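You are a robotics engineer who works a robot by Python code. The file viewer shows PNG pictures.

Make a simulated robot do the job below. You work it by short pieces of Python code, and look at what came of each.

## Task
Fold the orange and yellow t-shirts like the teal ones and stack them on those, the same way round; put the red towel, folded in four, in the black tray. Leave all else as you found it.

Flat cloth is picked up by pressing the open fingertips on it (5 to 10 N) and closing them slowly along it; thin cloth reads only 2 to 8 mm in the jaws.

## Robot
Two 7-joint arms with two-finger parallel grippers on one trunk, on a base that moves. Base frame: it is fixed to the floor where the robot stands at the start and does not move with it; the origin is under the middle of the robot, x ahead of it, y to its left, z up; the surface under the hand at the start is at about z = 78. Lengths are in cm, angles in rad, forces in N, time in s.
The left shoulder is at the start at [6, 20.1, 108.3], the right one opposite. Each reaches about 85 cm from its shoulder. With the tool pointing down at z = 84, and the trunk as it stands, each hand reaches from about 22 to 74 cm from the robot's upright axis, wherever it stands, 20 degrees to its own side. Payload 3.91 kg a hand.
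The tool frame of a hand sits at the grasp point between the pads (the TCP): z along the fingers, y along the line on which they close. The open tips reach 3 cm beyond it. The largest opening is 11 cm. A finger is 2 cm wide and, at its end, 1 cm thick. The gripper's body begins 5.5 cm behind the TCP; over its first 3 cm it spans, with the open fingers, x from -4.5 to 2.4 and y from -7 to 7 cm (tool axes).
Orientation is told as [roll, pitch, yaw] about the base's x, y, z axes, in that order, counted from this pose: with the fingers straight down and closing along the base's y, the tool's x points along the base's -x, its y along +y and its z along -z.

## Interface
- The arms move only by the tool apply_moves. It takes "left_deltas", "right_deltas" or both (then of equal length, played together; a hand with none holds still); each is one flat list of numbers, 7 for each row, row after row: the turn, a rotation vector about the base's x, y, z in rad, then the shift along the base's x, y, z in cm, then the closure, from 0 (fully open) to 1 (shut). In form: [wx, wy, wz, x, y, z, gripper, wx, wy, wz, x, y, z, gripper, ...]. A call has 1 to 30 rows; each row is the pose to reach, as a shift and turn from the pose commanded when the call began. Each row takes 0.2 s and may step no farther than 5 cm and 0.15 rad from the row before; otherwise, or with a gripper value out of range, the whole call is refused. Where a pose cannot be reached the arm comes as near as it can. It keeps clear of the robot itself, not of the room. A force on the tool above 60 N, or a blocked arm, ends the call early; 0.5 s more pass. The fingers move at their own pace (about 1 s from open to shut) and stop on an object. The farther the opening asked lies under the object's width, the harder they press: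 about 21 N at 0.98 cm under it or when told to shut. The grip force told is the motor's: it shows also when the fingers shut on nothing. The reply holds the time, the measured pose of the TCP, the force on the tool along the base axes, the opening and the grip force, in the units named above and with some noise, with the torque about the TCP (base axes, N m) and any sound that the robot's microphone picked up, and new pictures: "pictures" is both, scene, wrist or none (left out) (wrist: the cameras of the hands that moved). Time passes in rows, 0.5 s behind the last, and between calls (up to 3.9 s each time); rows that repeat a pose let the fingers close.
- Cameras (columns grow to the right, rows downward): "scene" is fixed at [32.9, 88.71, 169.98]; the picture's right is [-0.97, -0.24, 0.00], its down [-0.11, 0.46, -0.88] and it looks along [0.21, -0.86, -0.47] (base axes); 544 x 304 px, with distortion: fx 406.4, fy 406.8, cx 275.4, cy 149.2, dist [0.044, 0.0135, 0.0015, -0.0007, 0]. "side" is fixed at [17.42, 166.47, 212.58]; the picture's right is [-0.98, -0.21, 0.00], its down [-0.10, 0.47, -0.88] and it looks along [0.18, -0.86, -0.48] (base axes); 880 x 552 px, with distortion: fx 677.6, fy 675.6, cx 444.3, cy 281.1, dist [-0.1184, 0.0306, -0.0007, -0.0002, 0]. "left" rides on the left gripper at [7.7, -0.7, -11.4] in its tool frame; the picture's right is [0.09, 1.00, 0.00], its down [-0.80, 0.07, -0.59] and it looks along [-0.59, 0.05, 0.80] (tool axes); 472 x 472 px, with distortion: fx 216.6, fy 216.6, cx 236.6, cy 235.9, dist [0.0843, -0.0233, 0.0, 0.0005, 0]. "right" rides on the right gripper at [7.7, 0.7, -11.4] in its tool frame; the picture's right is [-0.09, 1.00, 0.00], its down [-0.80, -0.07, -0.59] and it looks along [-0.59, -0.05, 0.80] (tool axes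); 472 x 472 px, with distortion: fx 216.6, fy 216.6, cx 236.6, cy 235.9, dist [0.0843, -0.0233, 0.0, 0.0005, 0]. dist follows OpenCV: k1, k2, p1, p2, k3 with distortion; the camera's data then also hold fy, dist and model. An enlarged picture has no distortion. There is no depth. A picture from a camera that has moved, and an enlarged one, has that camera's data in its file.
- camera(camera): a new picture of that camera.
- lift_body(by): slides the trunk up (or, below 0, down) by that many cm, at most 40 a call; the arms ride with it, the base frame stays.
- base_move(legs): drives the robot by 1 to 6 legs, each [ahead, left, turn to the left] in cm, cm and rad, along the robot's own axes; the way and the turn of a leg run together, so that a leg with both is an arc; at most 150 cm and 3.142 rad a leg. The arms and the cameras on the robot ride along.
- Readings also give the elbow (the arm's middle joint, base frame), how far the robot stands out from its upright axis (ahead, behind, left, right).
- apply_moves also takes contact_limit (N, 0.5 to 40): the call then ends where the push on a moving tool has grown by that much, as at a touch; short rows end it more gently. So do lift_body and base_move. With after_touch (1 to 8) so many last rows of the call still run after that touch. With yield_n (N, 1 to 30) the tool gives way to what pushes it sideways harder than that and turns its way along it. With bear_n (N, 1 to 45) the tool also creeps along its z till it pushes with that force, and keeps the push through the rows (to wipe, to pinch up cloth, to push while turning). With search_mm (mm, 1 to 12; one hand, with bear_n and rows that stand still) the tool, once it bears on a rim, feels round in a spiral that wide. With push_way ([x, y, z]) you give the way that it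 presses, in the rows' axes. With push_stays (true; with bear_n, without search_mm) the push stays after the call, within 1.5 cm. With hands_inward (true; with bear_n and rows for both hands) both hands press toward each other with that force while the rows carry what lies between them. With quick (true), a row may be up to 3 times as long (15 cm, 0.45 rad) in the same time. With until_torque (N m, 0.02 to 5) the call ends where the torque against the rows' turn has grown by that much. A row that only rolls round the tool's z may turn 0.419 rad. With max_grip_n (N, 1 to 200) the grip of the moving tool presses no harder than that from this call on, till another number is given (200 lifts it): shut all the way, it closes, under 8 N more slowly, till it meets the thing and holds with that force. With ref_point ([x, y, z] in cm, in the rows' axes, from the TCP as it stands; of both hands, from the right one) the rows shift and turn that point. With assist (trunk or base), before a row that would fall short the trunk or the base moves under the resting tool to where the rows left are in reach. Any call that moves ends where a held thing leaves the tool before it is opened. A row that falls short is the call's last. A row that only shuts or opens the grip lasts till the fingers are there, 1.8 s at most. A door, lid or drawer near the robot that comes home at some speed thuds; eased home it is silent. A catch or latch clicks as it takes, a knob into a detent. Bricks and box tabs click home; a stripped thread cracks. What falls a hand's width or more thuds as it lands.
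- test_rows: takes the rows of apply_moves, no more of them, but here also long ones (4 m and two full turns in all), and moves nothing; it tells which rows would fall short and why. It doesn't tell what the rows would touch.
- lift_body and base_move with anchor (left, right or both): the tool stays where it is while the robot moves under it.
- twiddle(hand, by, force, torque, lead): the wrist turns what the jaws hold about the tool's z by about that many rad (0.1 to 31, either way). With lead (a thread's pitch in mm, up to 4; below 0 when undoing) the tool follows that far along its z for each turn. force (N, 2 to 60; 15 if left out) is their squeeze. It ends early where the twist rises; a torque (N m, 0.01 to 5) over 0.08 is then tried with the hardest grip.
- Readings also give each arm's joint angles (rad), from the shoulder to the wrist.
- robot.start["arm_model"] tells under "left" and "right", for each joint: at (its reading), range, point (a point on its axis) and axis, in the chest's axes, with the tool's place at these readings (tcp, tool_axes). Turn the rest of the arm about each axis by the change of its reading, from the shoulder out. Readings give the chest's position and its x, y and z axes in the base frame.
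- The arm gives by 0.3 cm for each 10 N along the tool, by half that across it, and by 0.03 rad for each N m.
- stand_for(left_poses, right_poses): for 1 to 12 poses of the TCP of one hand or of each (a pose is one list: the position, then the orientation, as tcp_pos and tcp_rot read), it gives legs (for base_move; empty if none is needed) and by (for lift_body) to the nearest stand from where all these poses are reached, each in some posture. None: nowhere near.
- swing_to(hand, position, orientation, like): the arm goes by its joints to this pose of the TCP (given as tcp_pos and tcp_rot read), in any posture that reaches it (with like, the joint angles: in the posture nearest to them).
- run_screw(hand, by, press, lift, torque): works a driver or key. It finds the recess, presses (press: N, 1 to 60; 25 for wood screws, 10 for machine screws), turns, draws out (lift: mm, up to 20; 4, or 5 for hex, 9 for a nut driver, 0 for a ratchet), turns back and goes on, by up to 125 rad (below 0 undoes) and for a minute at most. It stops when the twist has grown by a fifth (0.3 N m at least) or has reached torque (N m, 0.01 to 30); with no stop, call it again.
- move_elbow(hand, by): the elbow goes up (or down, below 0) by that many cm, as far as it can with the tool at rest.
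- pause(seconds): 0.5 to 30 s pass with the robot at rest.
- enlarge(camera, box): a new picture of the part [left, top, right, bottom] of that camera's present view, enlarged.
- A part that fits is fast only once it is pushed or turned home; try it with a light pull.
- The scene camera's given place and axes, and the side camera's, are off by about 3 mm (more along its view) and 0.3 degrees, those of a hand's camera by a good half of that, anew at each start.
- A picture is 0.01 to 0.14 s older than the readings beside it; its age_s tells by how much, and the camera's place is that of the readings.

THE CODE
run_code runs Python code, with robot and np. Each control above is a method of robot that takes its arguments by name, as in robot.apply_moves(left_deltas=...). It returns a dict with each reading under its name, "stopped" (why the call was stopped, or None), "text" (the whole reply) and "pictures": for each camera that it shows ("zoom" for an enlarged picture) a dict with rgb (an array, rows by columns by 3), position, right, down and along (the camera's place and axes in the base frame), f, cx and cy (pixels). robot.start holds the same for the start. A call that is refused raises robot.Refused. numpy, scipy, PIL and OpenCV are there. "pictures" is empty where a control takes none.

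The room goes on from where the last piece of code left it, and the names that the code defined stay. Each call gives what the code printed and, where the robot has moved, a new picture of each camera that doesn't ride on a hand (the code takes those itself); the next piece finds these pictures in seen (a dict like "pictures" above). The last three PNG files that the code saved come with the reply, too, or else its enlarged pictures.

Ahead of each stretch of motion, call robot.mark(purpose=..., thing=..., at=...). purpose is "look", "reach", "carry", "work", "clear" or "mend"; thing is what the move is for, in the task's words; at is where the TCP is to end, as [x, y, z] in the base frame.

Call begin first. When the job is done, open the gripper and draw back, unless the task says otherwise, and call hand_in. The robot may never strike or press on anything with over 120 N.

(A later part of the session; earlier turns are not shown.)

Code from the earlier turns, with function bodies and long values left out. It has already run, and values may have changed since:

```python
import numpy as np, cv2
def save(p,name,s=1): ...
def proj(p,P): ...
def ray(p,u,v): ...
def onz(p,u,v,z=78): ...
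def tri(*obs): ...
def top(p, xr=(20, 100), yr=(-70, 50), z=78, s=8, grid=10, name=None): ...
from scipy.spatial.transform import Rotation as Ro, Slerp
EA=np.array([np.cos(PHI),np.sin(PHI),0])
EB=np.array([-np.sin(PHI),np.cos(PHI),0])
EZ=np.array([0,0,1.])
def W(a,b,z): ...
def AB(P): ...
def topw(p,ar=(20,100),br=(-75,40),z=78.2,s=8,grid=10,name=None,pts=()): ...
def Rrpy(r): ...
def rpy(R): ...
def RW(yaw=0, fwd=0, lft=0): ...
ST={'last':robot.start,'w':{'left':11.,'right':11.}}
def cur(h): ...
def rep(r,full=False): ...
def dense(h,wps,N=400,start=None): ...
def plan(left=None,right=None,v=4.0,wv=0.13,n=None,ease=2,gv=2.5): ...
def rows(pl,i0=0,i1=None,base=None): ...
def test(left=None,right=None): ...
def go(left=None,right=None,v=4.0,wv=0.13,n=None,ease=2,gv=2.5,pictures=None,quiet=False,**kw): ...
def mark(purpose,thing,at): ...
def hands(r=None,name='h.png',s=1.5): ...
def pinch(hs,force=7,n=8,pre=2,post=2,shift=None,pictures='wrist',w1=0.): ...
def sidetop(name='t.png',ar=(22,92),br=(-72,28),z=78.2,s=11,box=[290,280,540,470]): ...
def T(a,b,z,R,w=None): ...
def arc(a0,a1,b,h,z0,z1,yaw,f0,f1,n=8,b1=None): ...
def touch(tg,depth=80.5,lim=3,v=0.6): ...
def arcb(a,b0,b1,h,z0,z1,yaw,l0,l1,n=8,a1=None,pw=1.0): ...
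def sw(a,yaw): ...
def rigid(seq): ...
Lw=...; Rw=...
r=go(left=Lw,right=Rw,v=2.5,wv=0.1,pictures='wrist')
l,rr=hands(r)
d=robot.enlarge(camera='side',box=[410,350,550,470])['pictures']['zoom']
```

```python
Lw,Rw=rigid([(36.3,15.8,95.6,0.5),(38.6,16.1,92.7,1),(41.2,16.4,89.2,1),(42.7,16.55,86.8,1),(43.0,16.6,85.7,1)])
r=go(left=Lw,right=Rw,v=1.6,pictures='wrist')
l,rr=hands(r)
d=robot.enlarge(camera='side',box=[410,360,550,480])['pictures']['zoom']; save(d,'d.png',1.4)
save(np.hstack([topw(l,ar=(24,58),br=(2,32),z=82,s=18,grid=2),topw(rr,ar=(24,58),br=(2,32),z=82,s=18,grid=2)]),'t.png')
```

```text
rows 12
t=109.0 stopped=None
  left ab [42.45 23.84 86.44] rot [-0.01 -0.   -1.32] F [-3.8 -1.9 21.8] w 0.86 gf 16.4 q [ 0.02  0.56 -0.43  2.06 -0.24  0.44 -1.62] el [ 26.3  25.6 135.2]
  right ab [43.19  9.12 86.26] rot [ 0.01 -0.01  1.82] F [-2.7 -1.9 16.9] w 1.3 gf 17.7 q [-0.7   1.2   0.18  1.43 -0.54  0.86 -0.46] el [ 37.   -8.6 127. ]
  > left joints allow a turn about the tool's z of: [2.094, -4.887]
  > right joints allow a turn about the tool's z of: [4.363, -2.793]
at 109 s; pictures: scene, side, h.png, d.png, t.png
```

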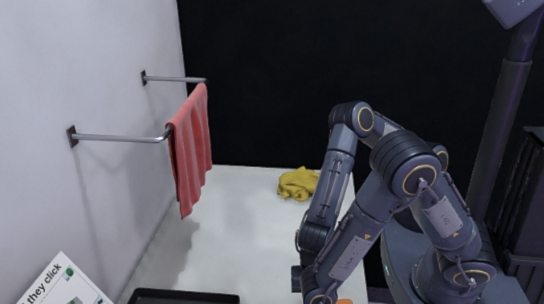

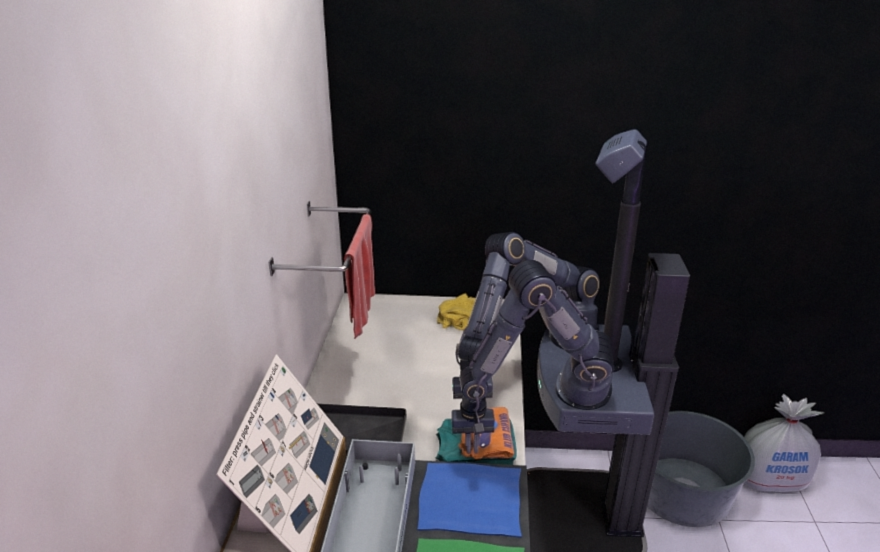

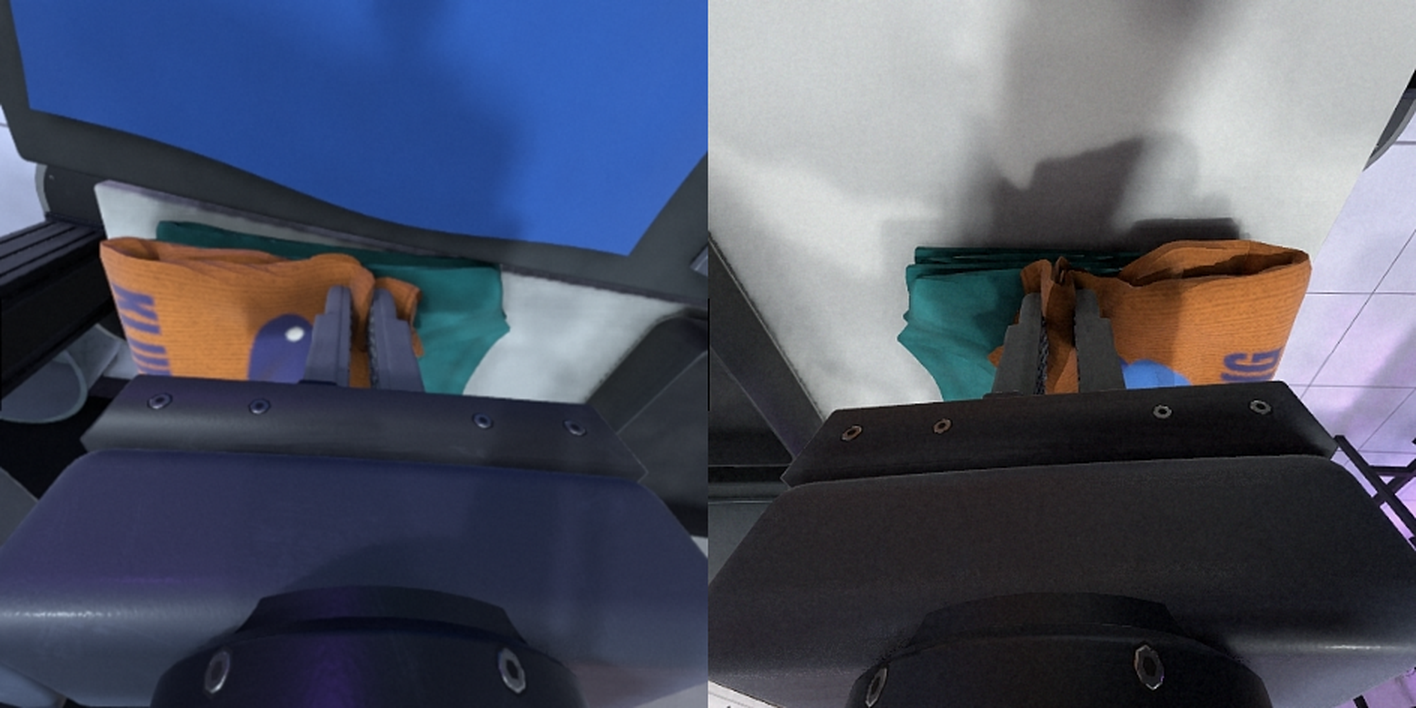

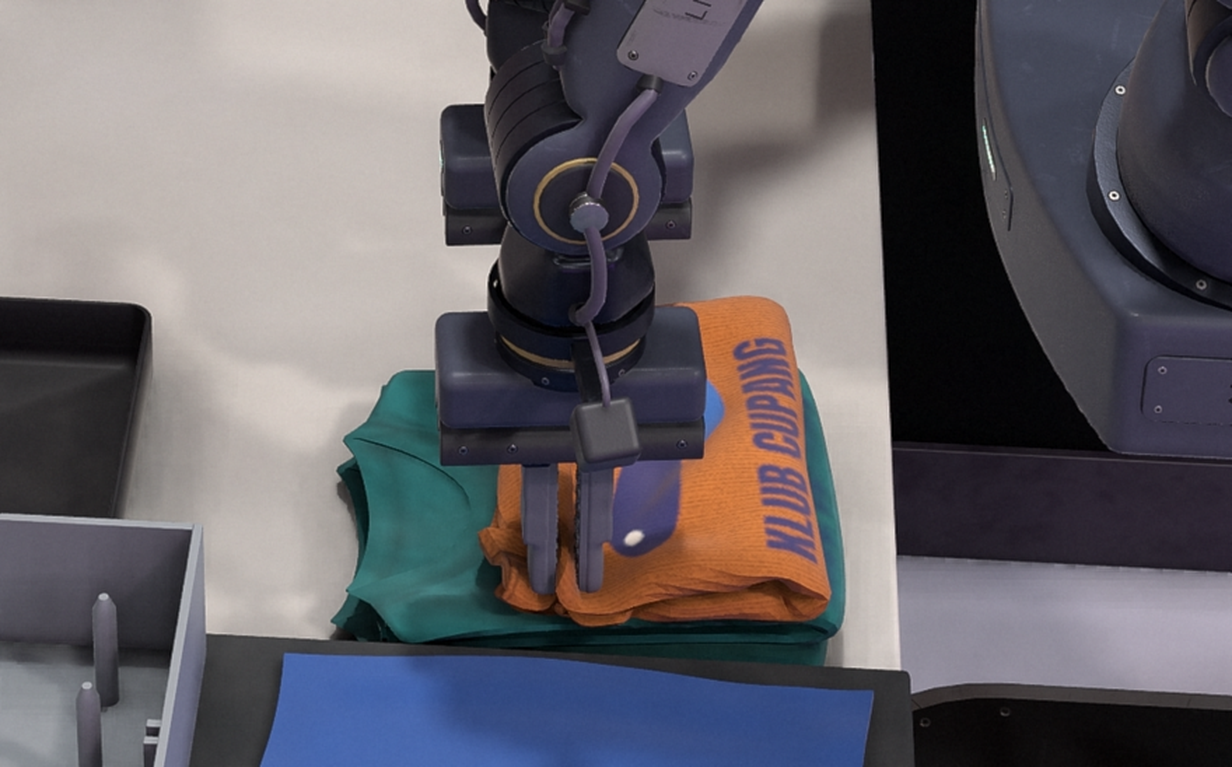

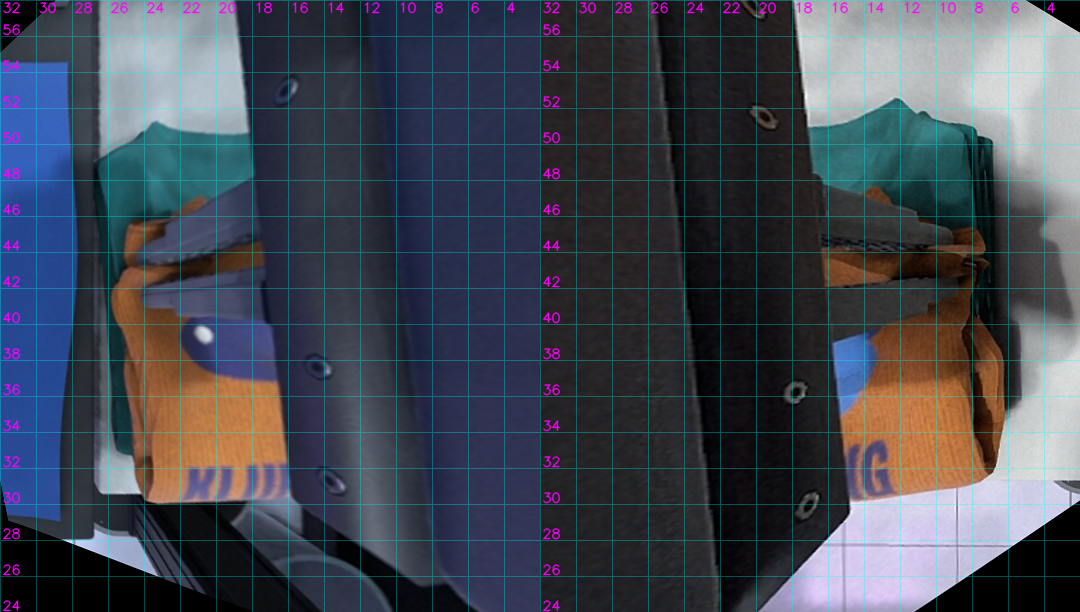

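```python
dirv=np.cos(np.radians(5))*EA+np.sin(np.radians(5))*EB
mark('clear','orange t-shirt',W(45.5,24,90))
kw={}
for h,w0,up in (('left',0.9,0.6),('right',1.3,0.45)):
    rws=[0,0,0,0,0,up,1.0]
    for i in range(1,9):
        w=w0+(6.6-w0)*i/8; s=dirv*(w-w0)/2
        rws+=[0,0,0,s[0],s[1],up,1-w/11]
    rws+=rws[-7:]*2
    kw[h+'_deltas']=[float(x) for x in rws]; ST['w'][h]=6.6
r=rep(robot.apply_moves(bear_n=2.5,pictures='wrist',**kw))
l,rr=hands(r)
d=robot.enlarge(camera='side',box=[410,380,540,480])['pictures']['zoom']; save(d,'d.png',1.4)
```

```text
t=111.5 stopped=None
  left ab [45.41 24.2  86.64] rot [-0.01 -0.   -1.32] F [-1.2  0.2  3.1] w 6.67 gf 0.8 q [ 0.02  0.59 -0.4   1.97 -0.22  0.51 -1.62] el [ 27.2  25.7 134.5]
  right ab [45.93  9.31 86.31] rot [ 0.01 -0.    1.82] F [-0.6 -0.2  2.2] w 6.66 gf 0.8 q [-0.68  1.23  0.19  1.34 -0.54  0.92 -0.52] el [ 37.8  -8.7 125.9]
  > left joints allow a turn about the tool's z of: [1.92, -4.887]
  > right joints allow a turn about the tool's z of: [4.363, -2.793]
at 112 s; pictures: scene, side, h.png, d.png
```

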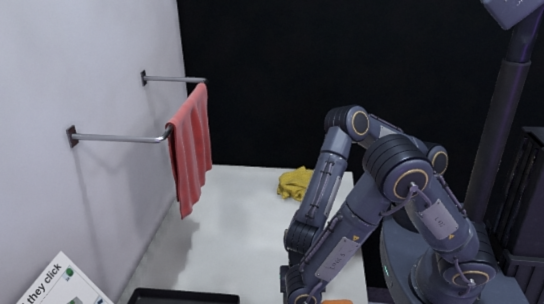

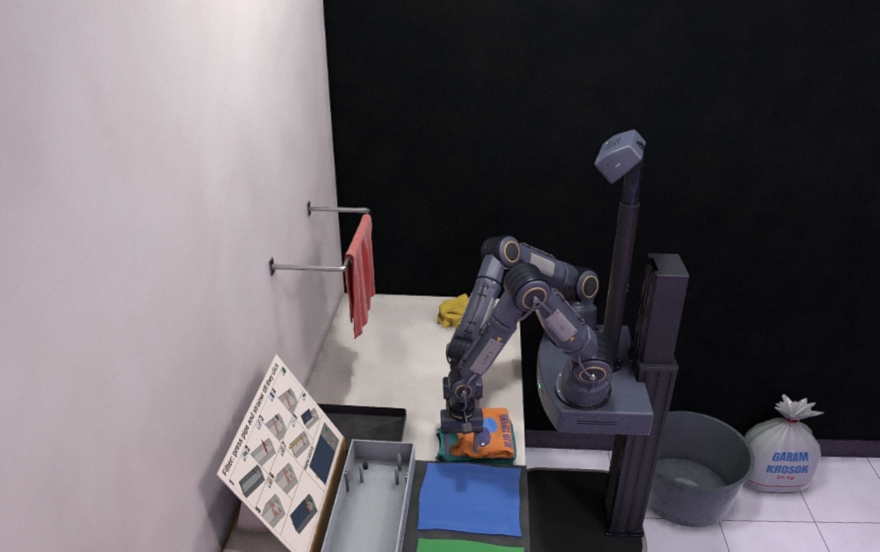

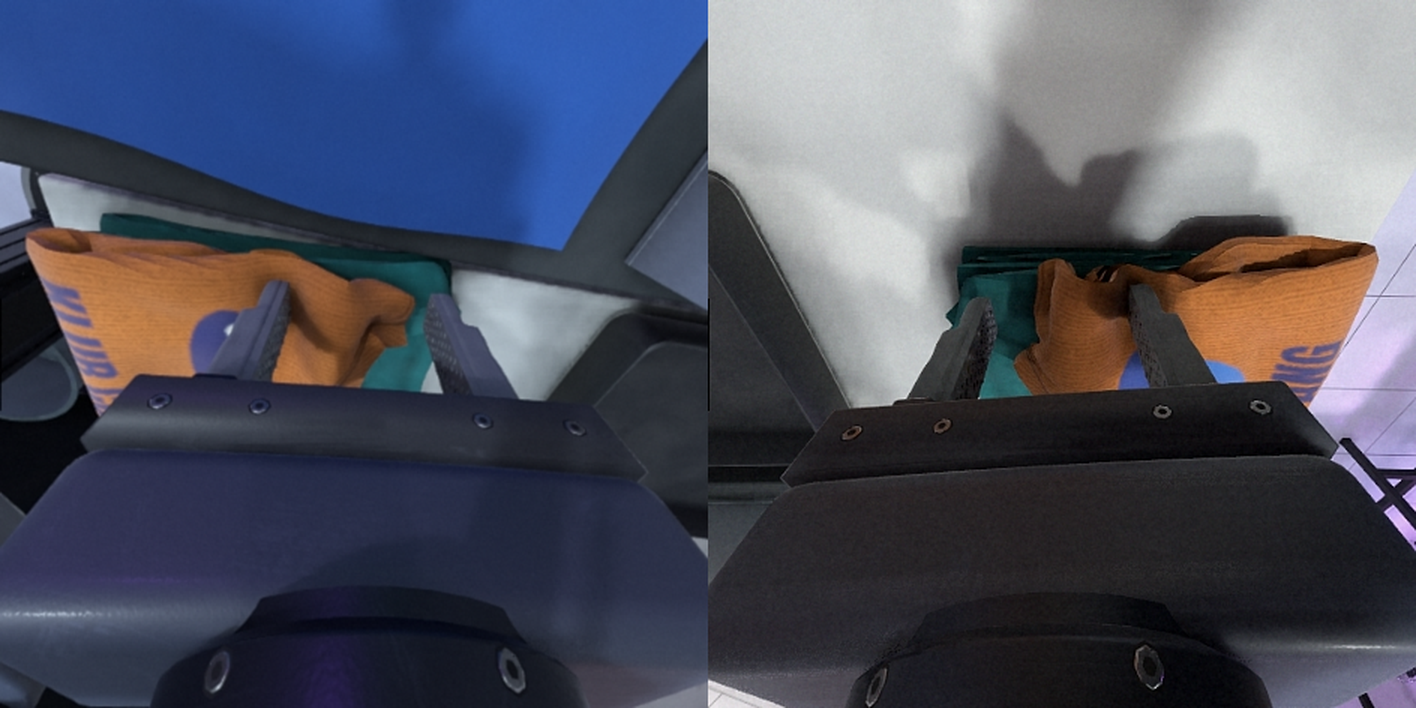

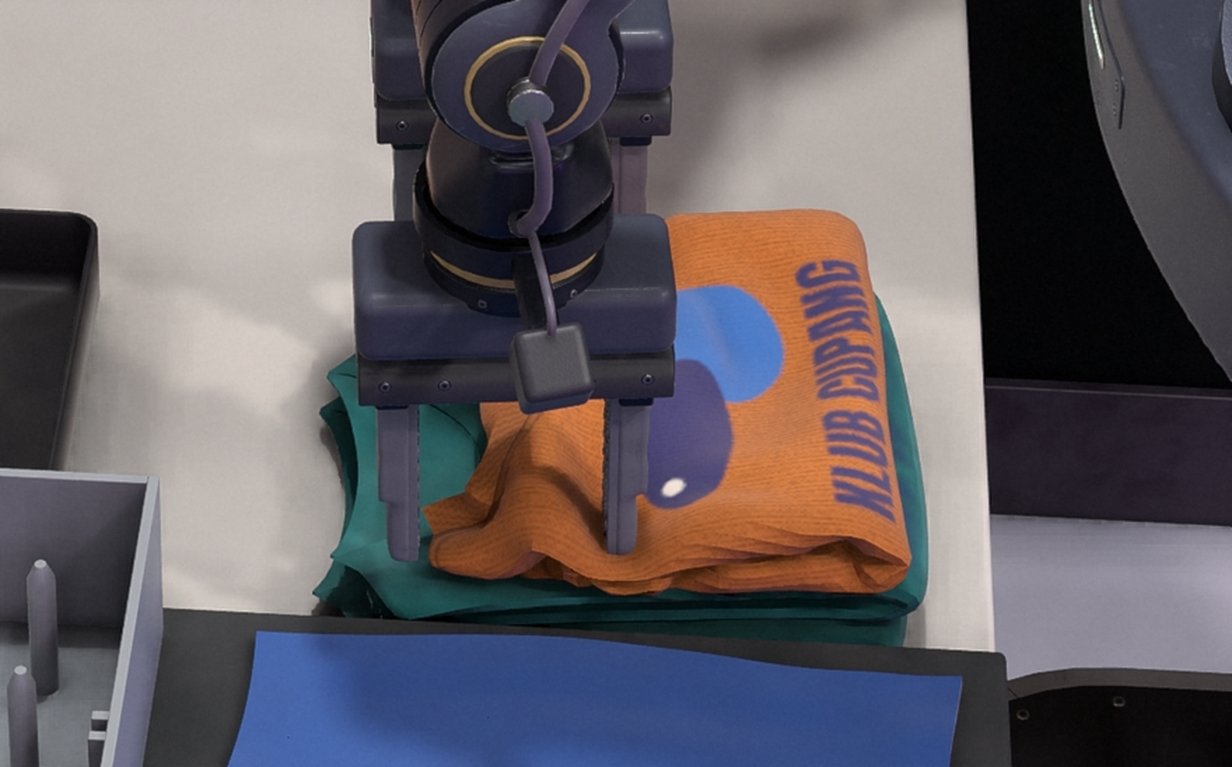

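```python
r=go(left=[(W(46,24.3,93),None,None)],right=[(W(46.5,9.2,93),None,None)],v=2.5,ease=1,pictures='wrist')
l,rr=hands(r)
a=robot.enlarge(camera='left',box=[70,90,330,270])['pictures']['zoom']; b=robot.enlarge(camera='right',box=[140,90,400,270])['pictures']['zoom']
save(np.hstack([a['rgb'],b['rgb']]),'a.png',1.6)
d=robot.enlarge(camera='side',box=[425,390,530,475])['pictures']['zoom']; save(d,'d.png',1.4)
```

```text
rows 4
t=112.8 stopped=None
  left ab [46.03 24.34 93.  ] rot [-0.   -0.   -1.32] F [0.  0.5 0. ] w 6.64 gf 0.0 q [-0.05  0.44 -0.41  1.93 -0.25  0.71 -1.59] el [ 22.6  24.9 137.4]
  right ab [46.56  9.22 93.02] rot [ 0.   -0.    1.82] F [ 0.5 -0.2  0.2] w 6.62 gf 0.2 q [-0.69  1.11  0.22  1.31 -0.5   1.05 -0.55] el [ 36.7  -10.81 129.  ]
  > left joints allow a turn about the tool's z of: [1.745, -5.061]
  > right joints allow a turn about the tool's z of: [4.363, -2.793]
at 113 s; pictures: scene, side, h.png, a.png, d.png
```

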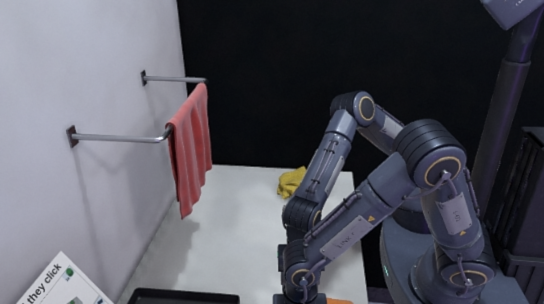

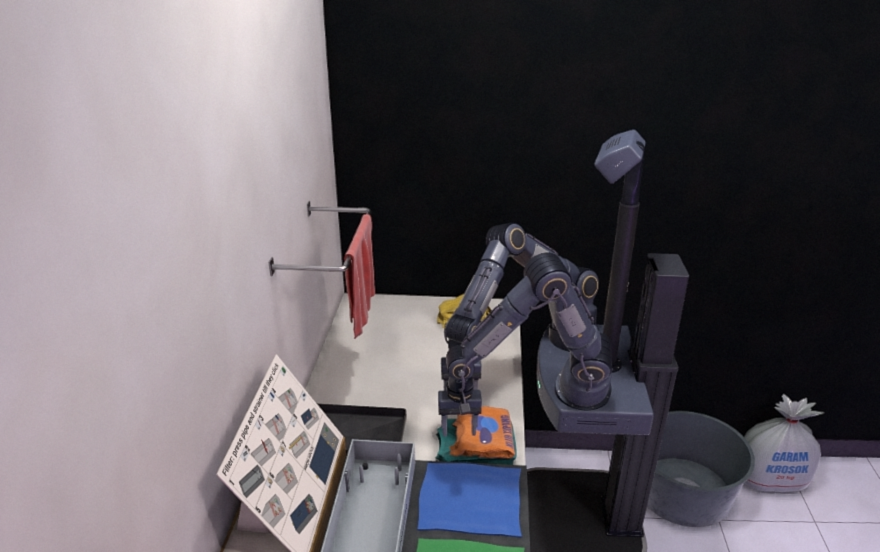

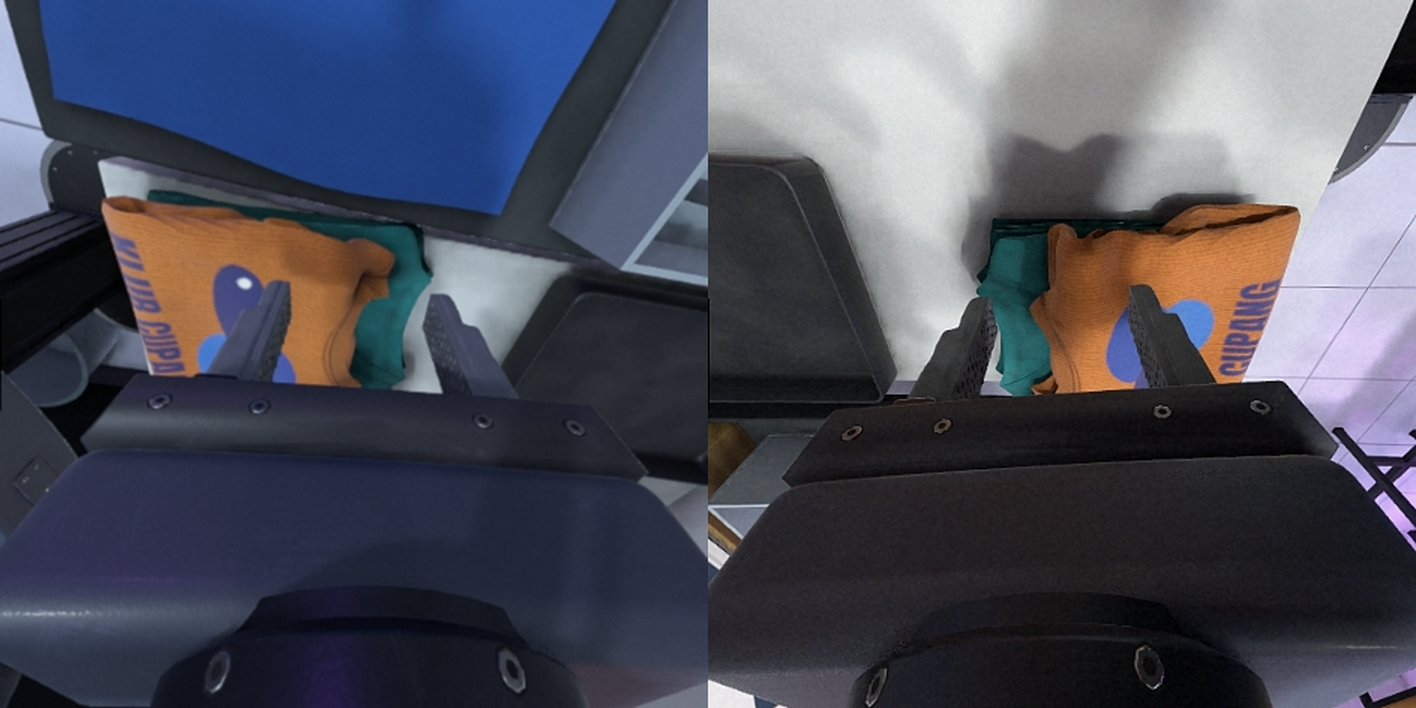

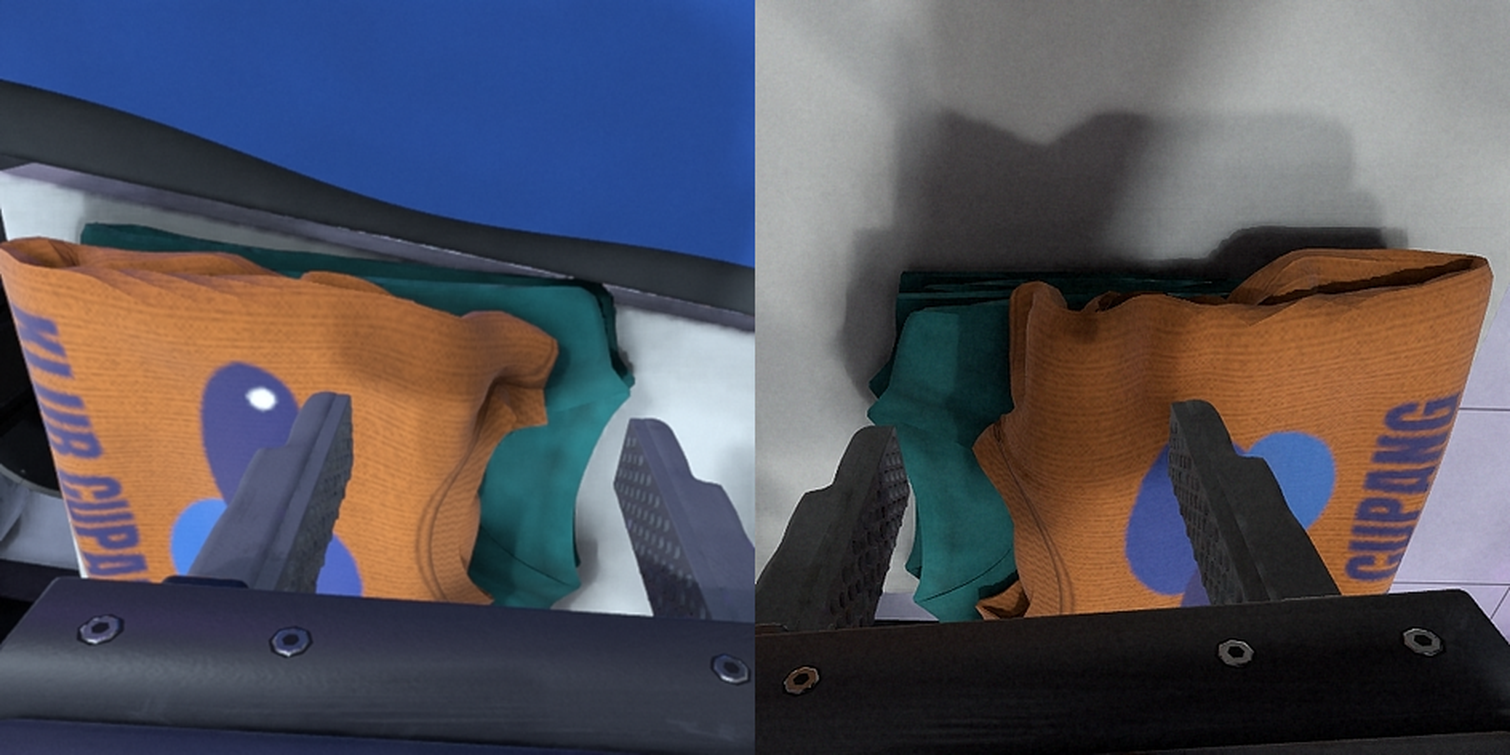

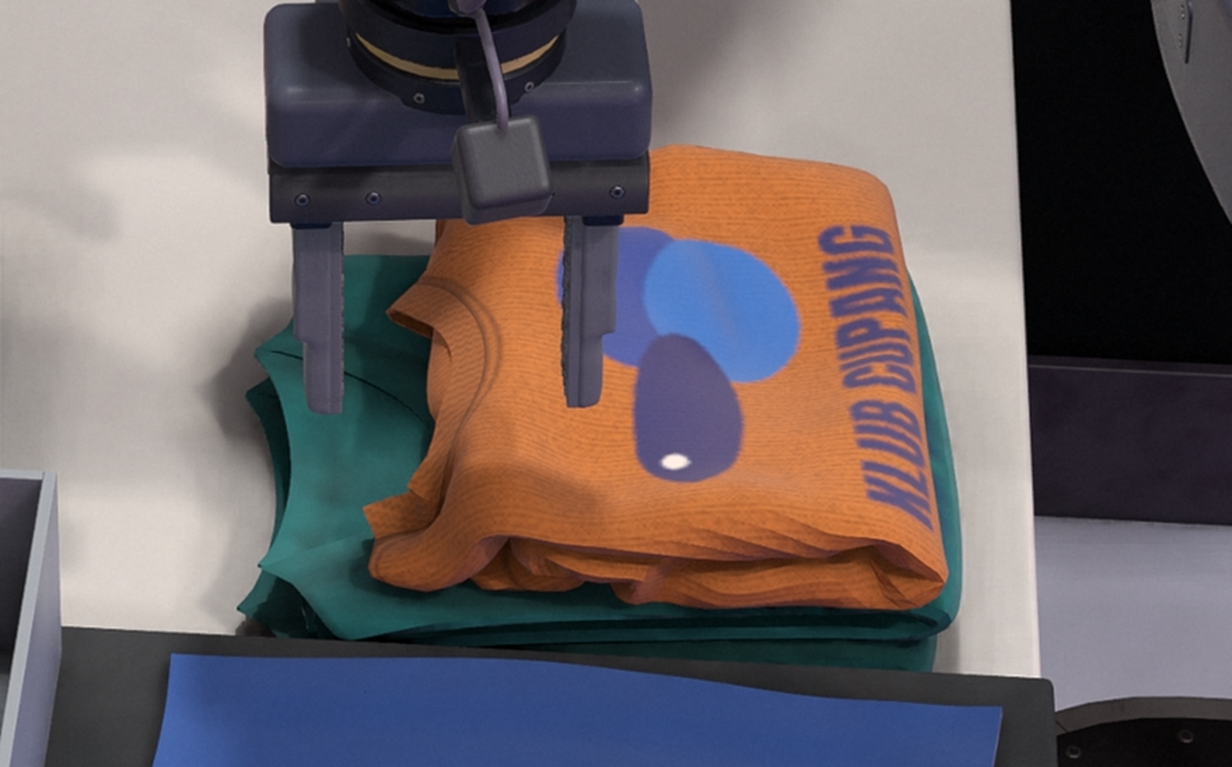

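```python
X,e=tri((a,262/1.6,398/1.6),(d,675/1.4,461/1.4)); print('dot',AB(X),e)
X,e=tri((a,3/1.6,245/1.6),(d,945/1.4,580/1.4)); print('left fold corner',AB(X),e)
X,e=tri((b,1490/1.6-472,262/1.6),(d,885/1.4,185/1.4)); print('right fold corner',AB(X),e)
X,e=tri((b,976/1.6-472,448/1.6),(d,387/1.4,315/1.4)); print('neck R',AB(X),e)
X,e=tri((a,547/1.6,424/1.6),(d,363/1.4,507/1.4)); print('neck L',AB(X),e)
X,e=tri((a,632/1.6,383/1.6),(d,260/1.4,566/1.4)); print('teal neck L',AB(X),e)
save(np.hstack([topw(l,ar=(24,58),br=(2,32),z=84,s=16,grid=2),topw(rr,ar=(24,58),br=(2,32),z=84,s=16,grid=2),topw(d,ar=(24,58),br=(2,32),z=84,s=16,grid=2)]),'t.png')
test(left=[T(33.5,22.3,86,RW(-85,8),5),T(33.5,22.3,82.5,RW(-85,8),5),T(42,23,98,RW(-85,0)),T(56,24,104,RW(-85,0))],right=[T(34.6,8.6,86,RW(95,8),5),T(34.6,8.6,82.5,RW(95,8),5),T(43,9.3,98,RW(95,0)),T(57,10.3,104,RW(95,0))])
```

```text
dot [39.48 22.26 85.6 ] [0.01832936699574913, 0.01832936699574979]
left fold corner [31.15 24.54 83.39] [0.08515403036051154, 0.085154030360501]
right fold corner [32.88  6.13 83.49] [0.08502137743007716, 0.08502137743007544]
neck R [48.91 13.24 83.02] [0.04517490326062896, 0.04517490326062195]
neck L [49.07 21.73 82.54] [0.06788306098796948, 0.06788306098796762]
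teal neck L [52.09 23.39 81.35] [0.1654445317845978, 0.16544453178459034]
every row is in reach
at 113 s; pictures: scene, side, t.png
```

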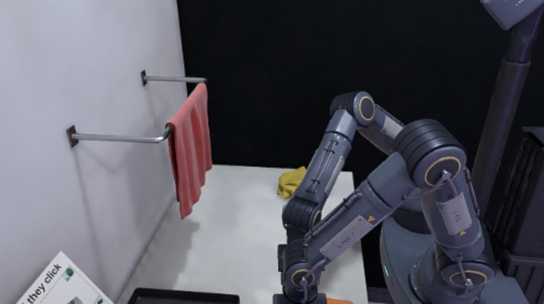

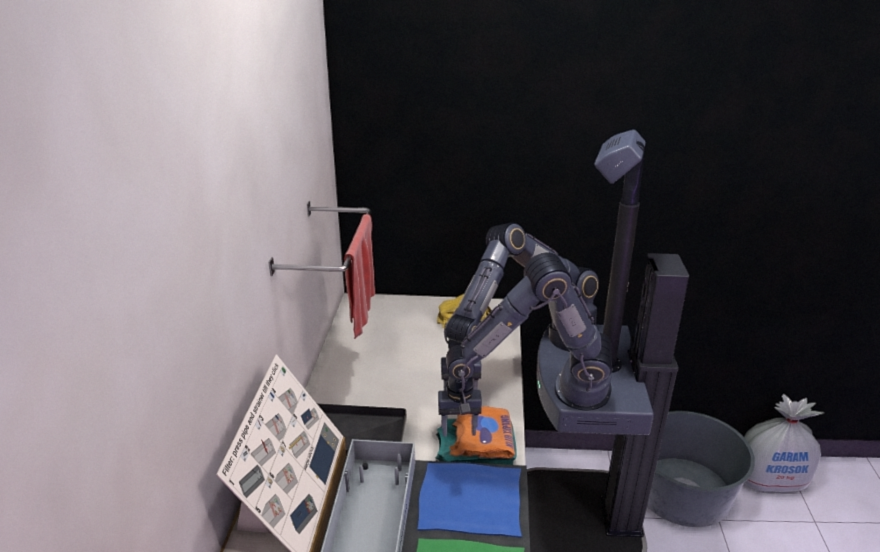

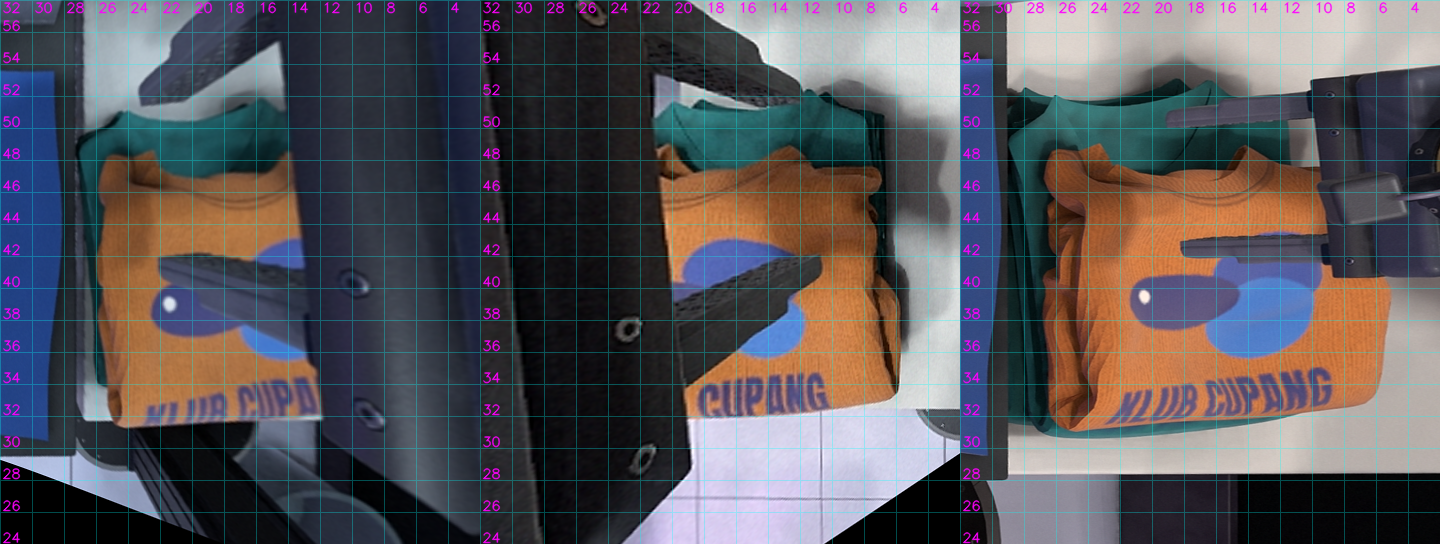

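```python
mark('mend','orange t-shirt',W(35,22.4,85.6))
Lw=[T(38,23,89,RW(-85,3),5.5),T(33.6,22.2,87.5,RW(-85,6),5.0),T(33.2,22.15,85.3,RW(-85,6),5.0)]
Rw=[T(39,8.8,89,RW(95,3),5.5),T(34.9,8.5,87.5,RW(95,6),5.0),T(34.5,8.45,85.3,RW(95,6),5.0)]
r=go(left=Lw,right=Rw,v=2.5,ease=1,quiet=True)
r=go(left=[T(33.2,22.15,82.0,RW(-85,6))],right=[T(34.5,8.45,82.0,RW(95,6))],v=0.6,ease=0,contact_limit=2.5,pictures='wrist')
l,rr=hands(r)
d=robot.enlarge(camera='side',box=[425,390,530,475])['pictures']['zoom']; save(d,'d.png',1.4)
```

```text
rows 6
t=117.4 stopped=stopped in row 6 (left hand): the force on the tool changed by as much as was asked; the commanded pose now lies on the row's line, as far along as the tool got
  left ab [32.88 22.18 85.96] rot [ 0.1  -0.01 -1.35] F [0.  0.2 1.7] w 5.04 gf 0.1 q [-0.02  0.43 -0.58  2.46 -0.55  0.05 -1.44] el [ 22.5  25.3 137.2]
  right ab [34.15  8.43 85.95] rot [-0.11  0.01  1.79] F [0.7 0.1 0.8] w 5.17 gf 0.3 q [-0.96  1.1   0.09  1.74 -0.62  0.64 -0.1 ] el [ 29.9  -6.5 131.2]
  > left joints allow a turn about the tool's z of: [2.443, -6.283]
  > right joints allow a turn about the tool's z of: [4.189, -3.316]
  > stopped in row 6 (left hand): the force on the tool changed by as much as was asked; the commanded pose now lies on the row's line, as far along as the tool got
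at 117 s; pictures: scene, side, h.png, d.png
```

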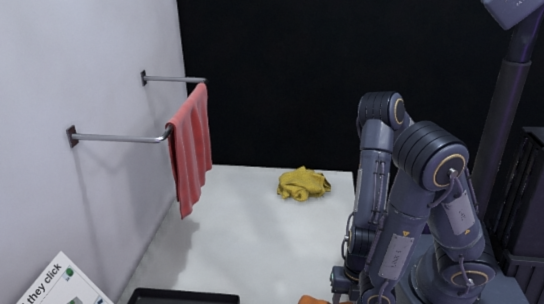

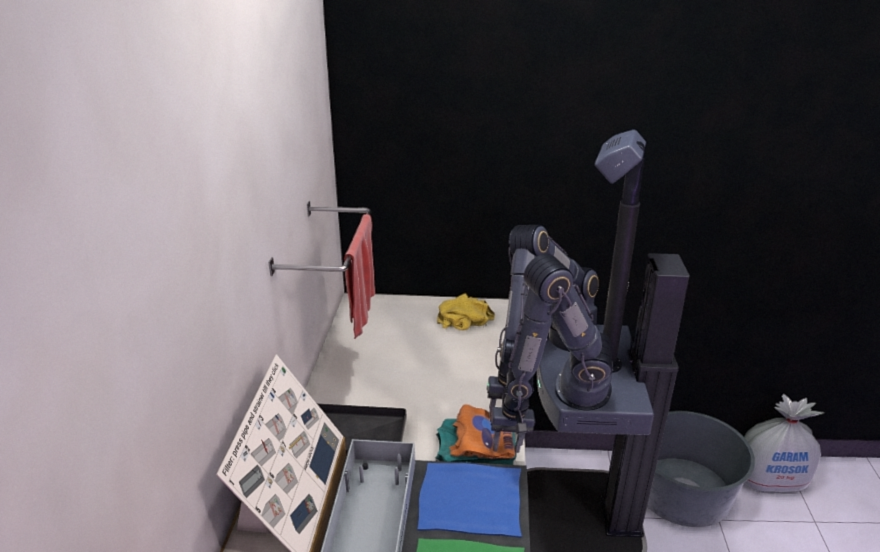

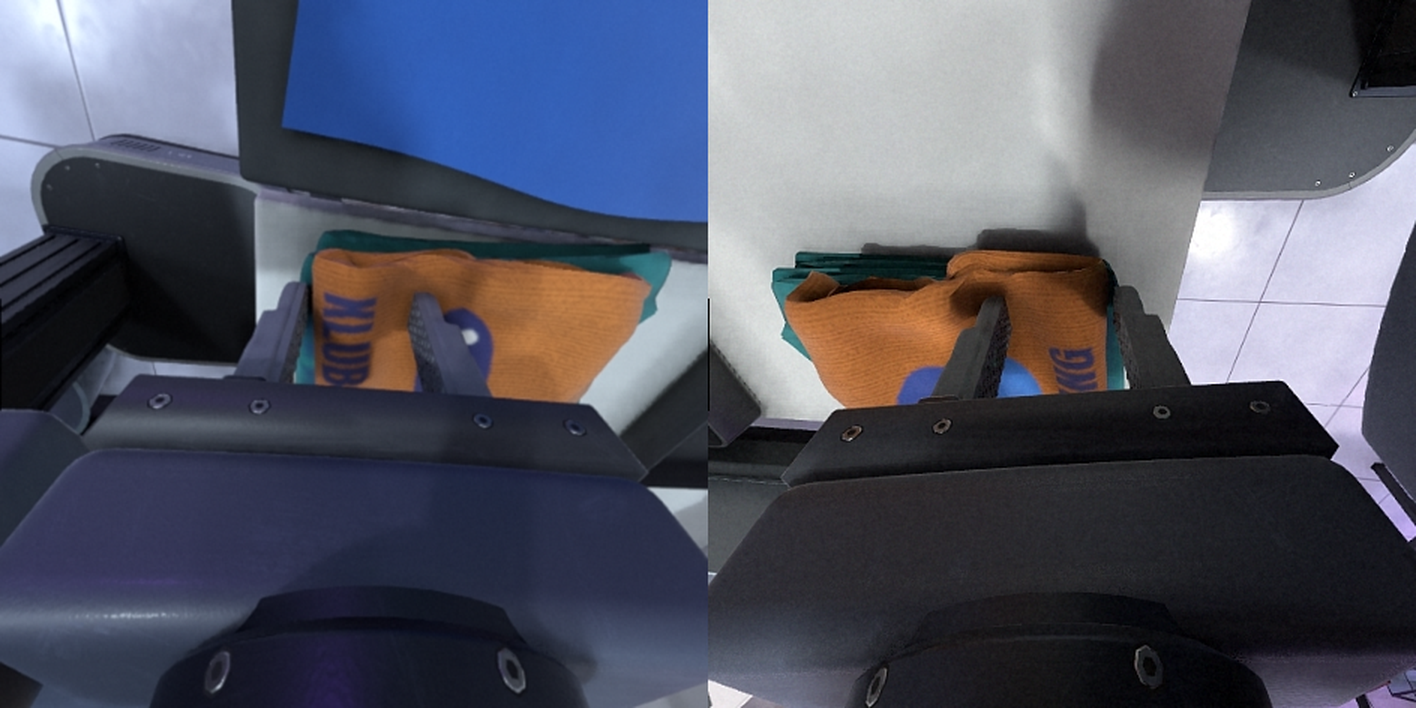

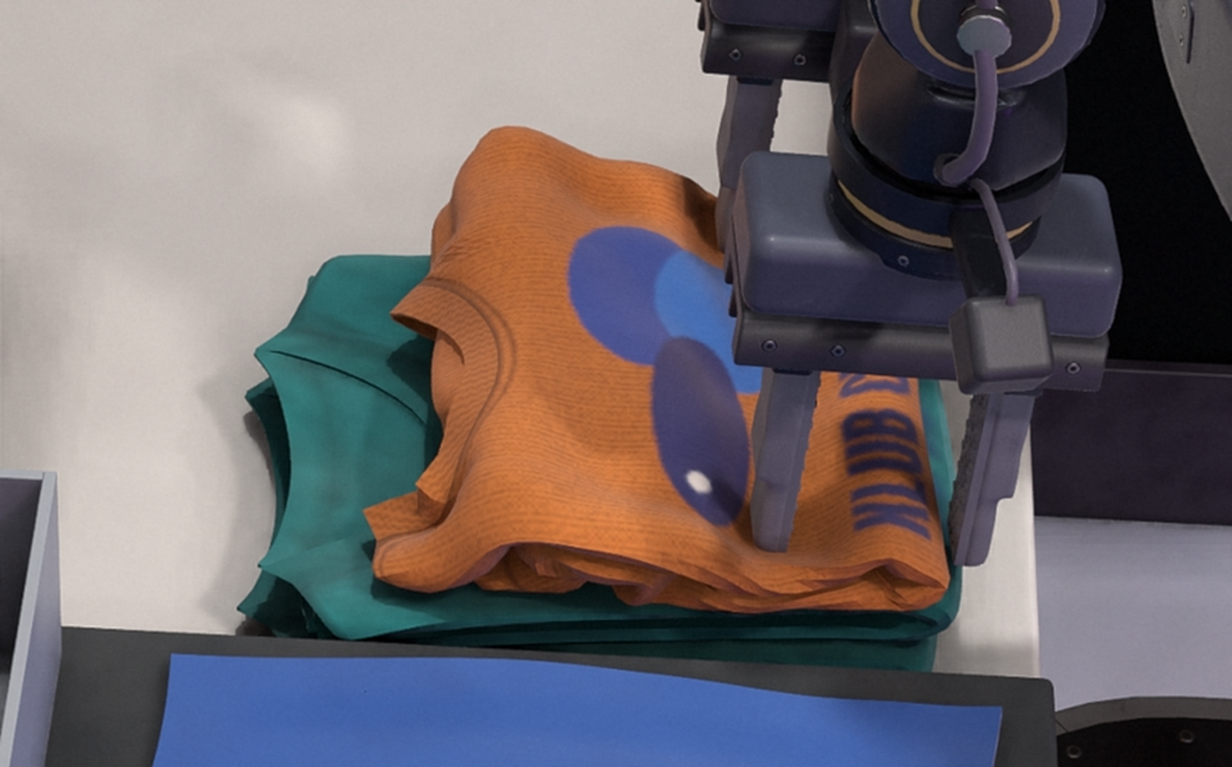

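```python
sh=1.9*(np.cos(np.radians(6))*dirv)+0.1*EZ
r=pinch(['left','right'],force=5,n=10,pre=2,post=3,shift=dict(left=sh,right=sh))
l,rr=hands(r)
d=robot.enlarge(camera='side',box=[425,390,530,475])['pictures']['zoom']; save(d,'d.png',1.4)
```

```text
t=120.9 stopped=None
  left ab [34.68 22.3  85.95] rot [ 0.11 -0.01 -1.35] F [-1.5 -1.4  5.4] w 0.88 gf 20.8 q [ 0.01  0.45 -0.52  2.41 -0.53  0.1  -1.43] el [ 22.8  25.6 137. ]
  right ab [36.    8.65 85.96] rot [-0.1   0.    1.79] F [-1.2  0.3  3.4] w 0.91 gf 21.0 q [-0.92  1.11  0.1   1.69 -0.62  0.66 -0.15] el [ 31.2  -6.9 130.6]
  > left joints allow a turn about the tool's z of: [2.269, -6.283]
  > right joints allow a turn about the tool's z of: [4.189, -3.142]
at 121 s; pictures: scene, side, h.png, d.png
```

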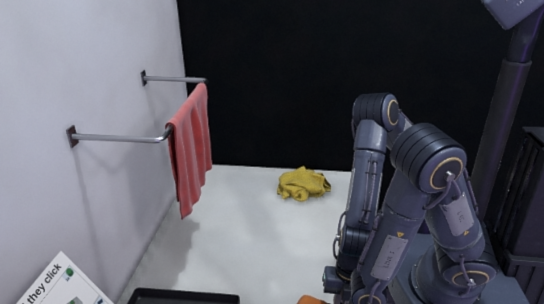

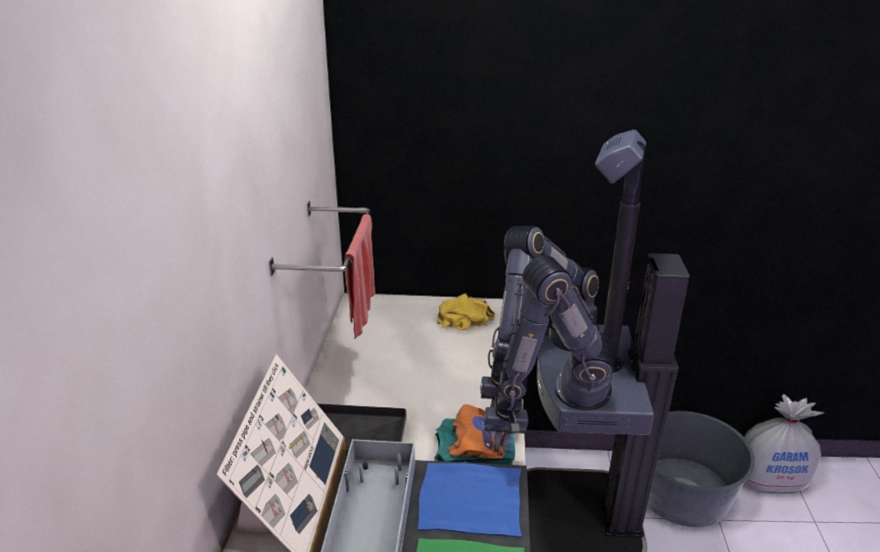

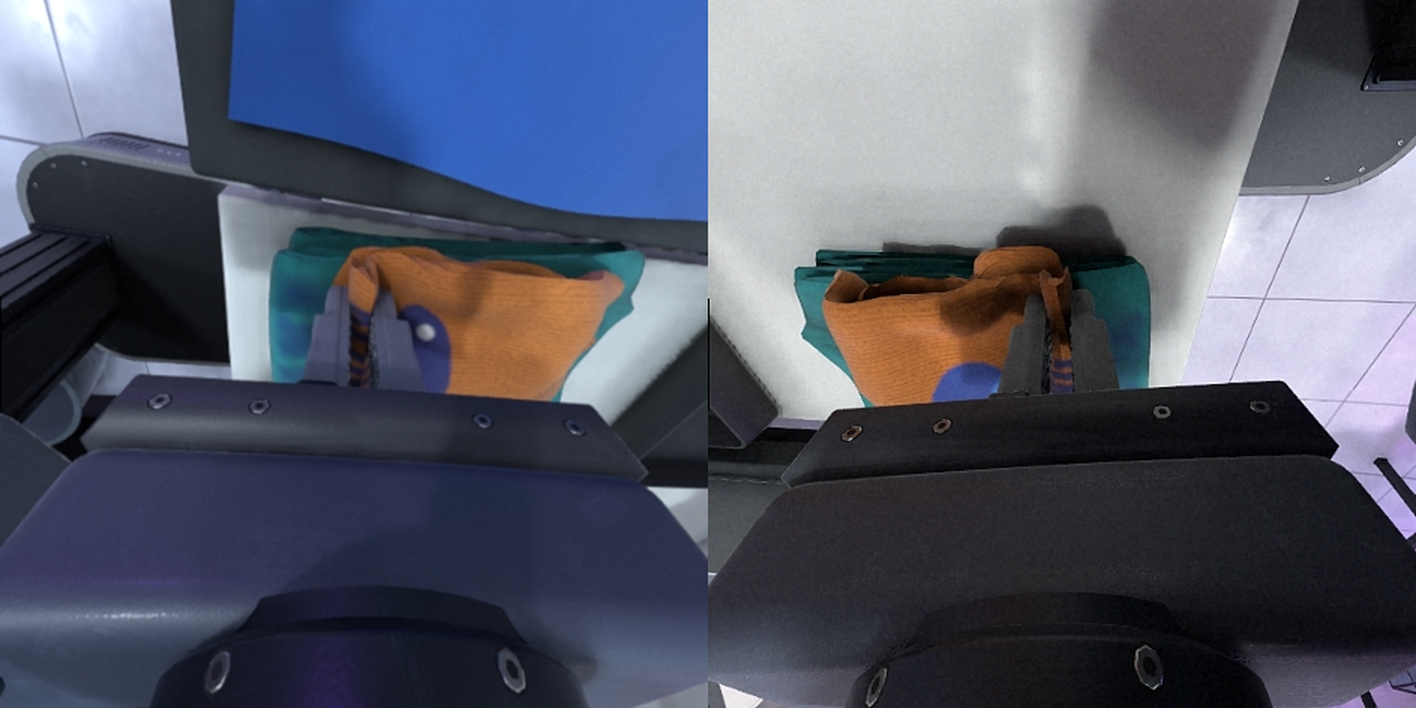

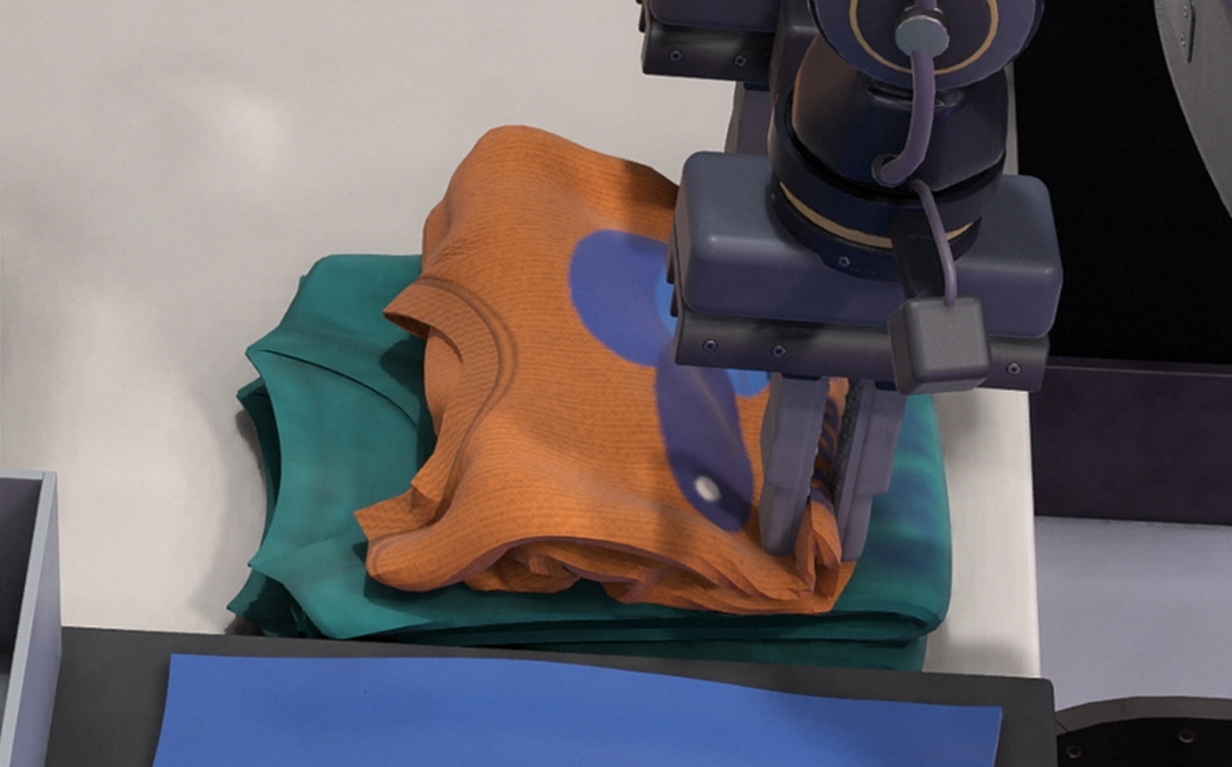

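```python
Lw,Rw=rigid([(36.3,15.6,90,0,-1),(40,15.9,97,0,-3),(46,16.5,103.5,0,-5),(53,17.3,106.5,0,-6)])
r=go(left=Lw,right=Rw,v=2.5,pictures='wrist')
l,rr=hands(r)
d=robot.enlarge(camera='side',box=[380,340,530,470])['pictures']['zoom']; save(d,'d.png',1.4)
```

```text
rows 14
t=124.4 stopped=None
  left ab [ 52.43  24.13 106.43] rot [ 0.01 -0.   -1.35] F [-0.3  0.3 -0.3] w 0.86 gf 20.9 q [-0.1   0.35 -0.3   1.56 -0.26  1.19 -1.57] el [ 20.   24.4 138.6]
  right ab [ 53.78  10.51 106.2 ] rot [-0.01  0.    1.79] F [ 0.8  0.  -1.3] w 0.91 gf 21.3 q [-0.71  1.14  0.23  0.79 -0.45  1.51 -0.73] el [ 36.4  -9.8 128.6]
  > left joints allow a turn about the tool's z of: [1.571, -5.236]
  > right joints allow a turn about the tool's z of: [4.014, -2.443]
at 125 s; pictures: scene, side, h.png, d.png
```

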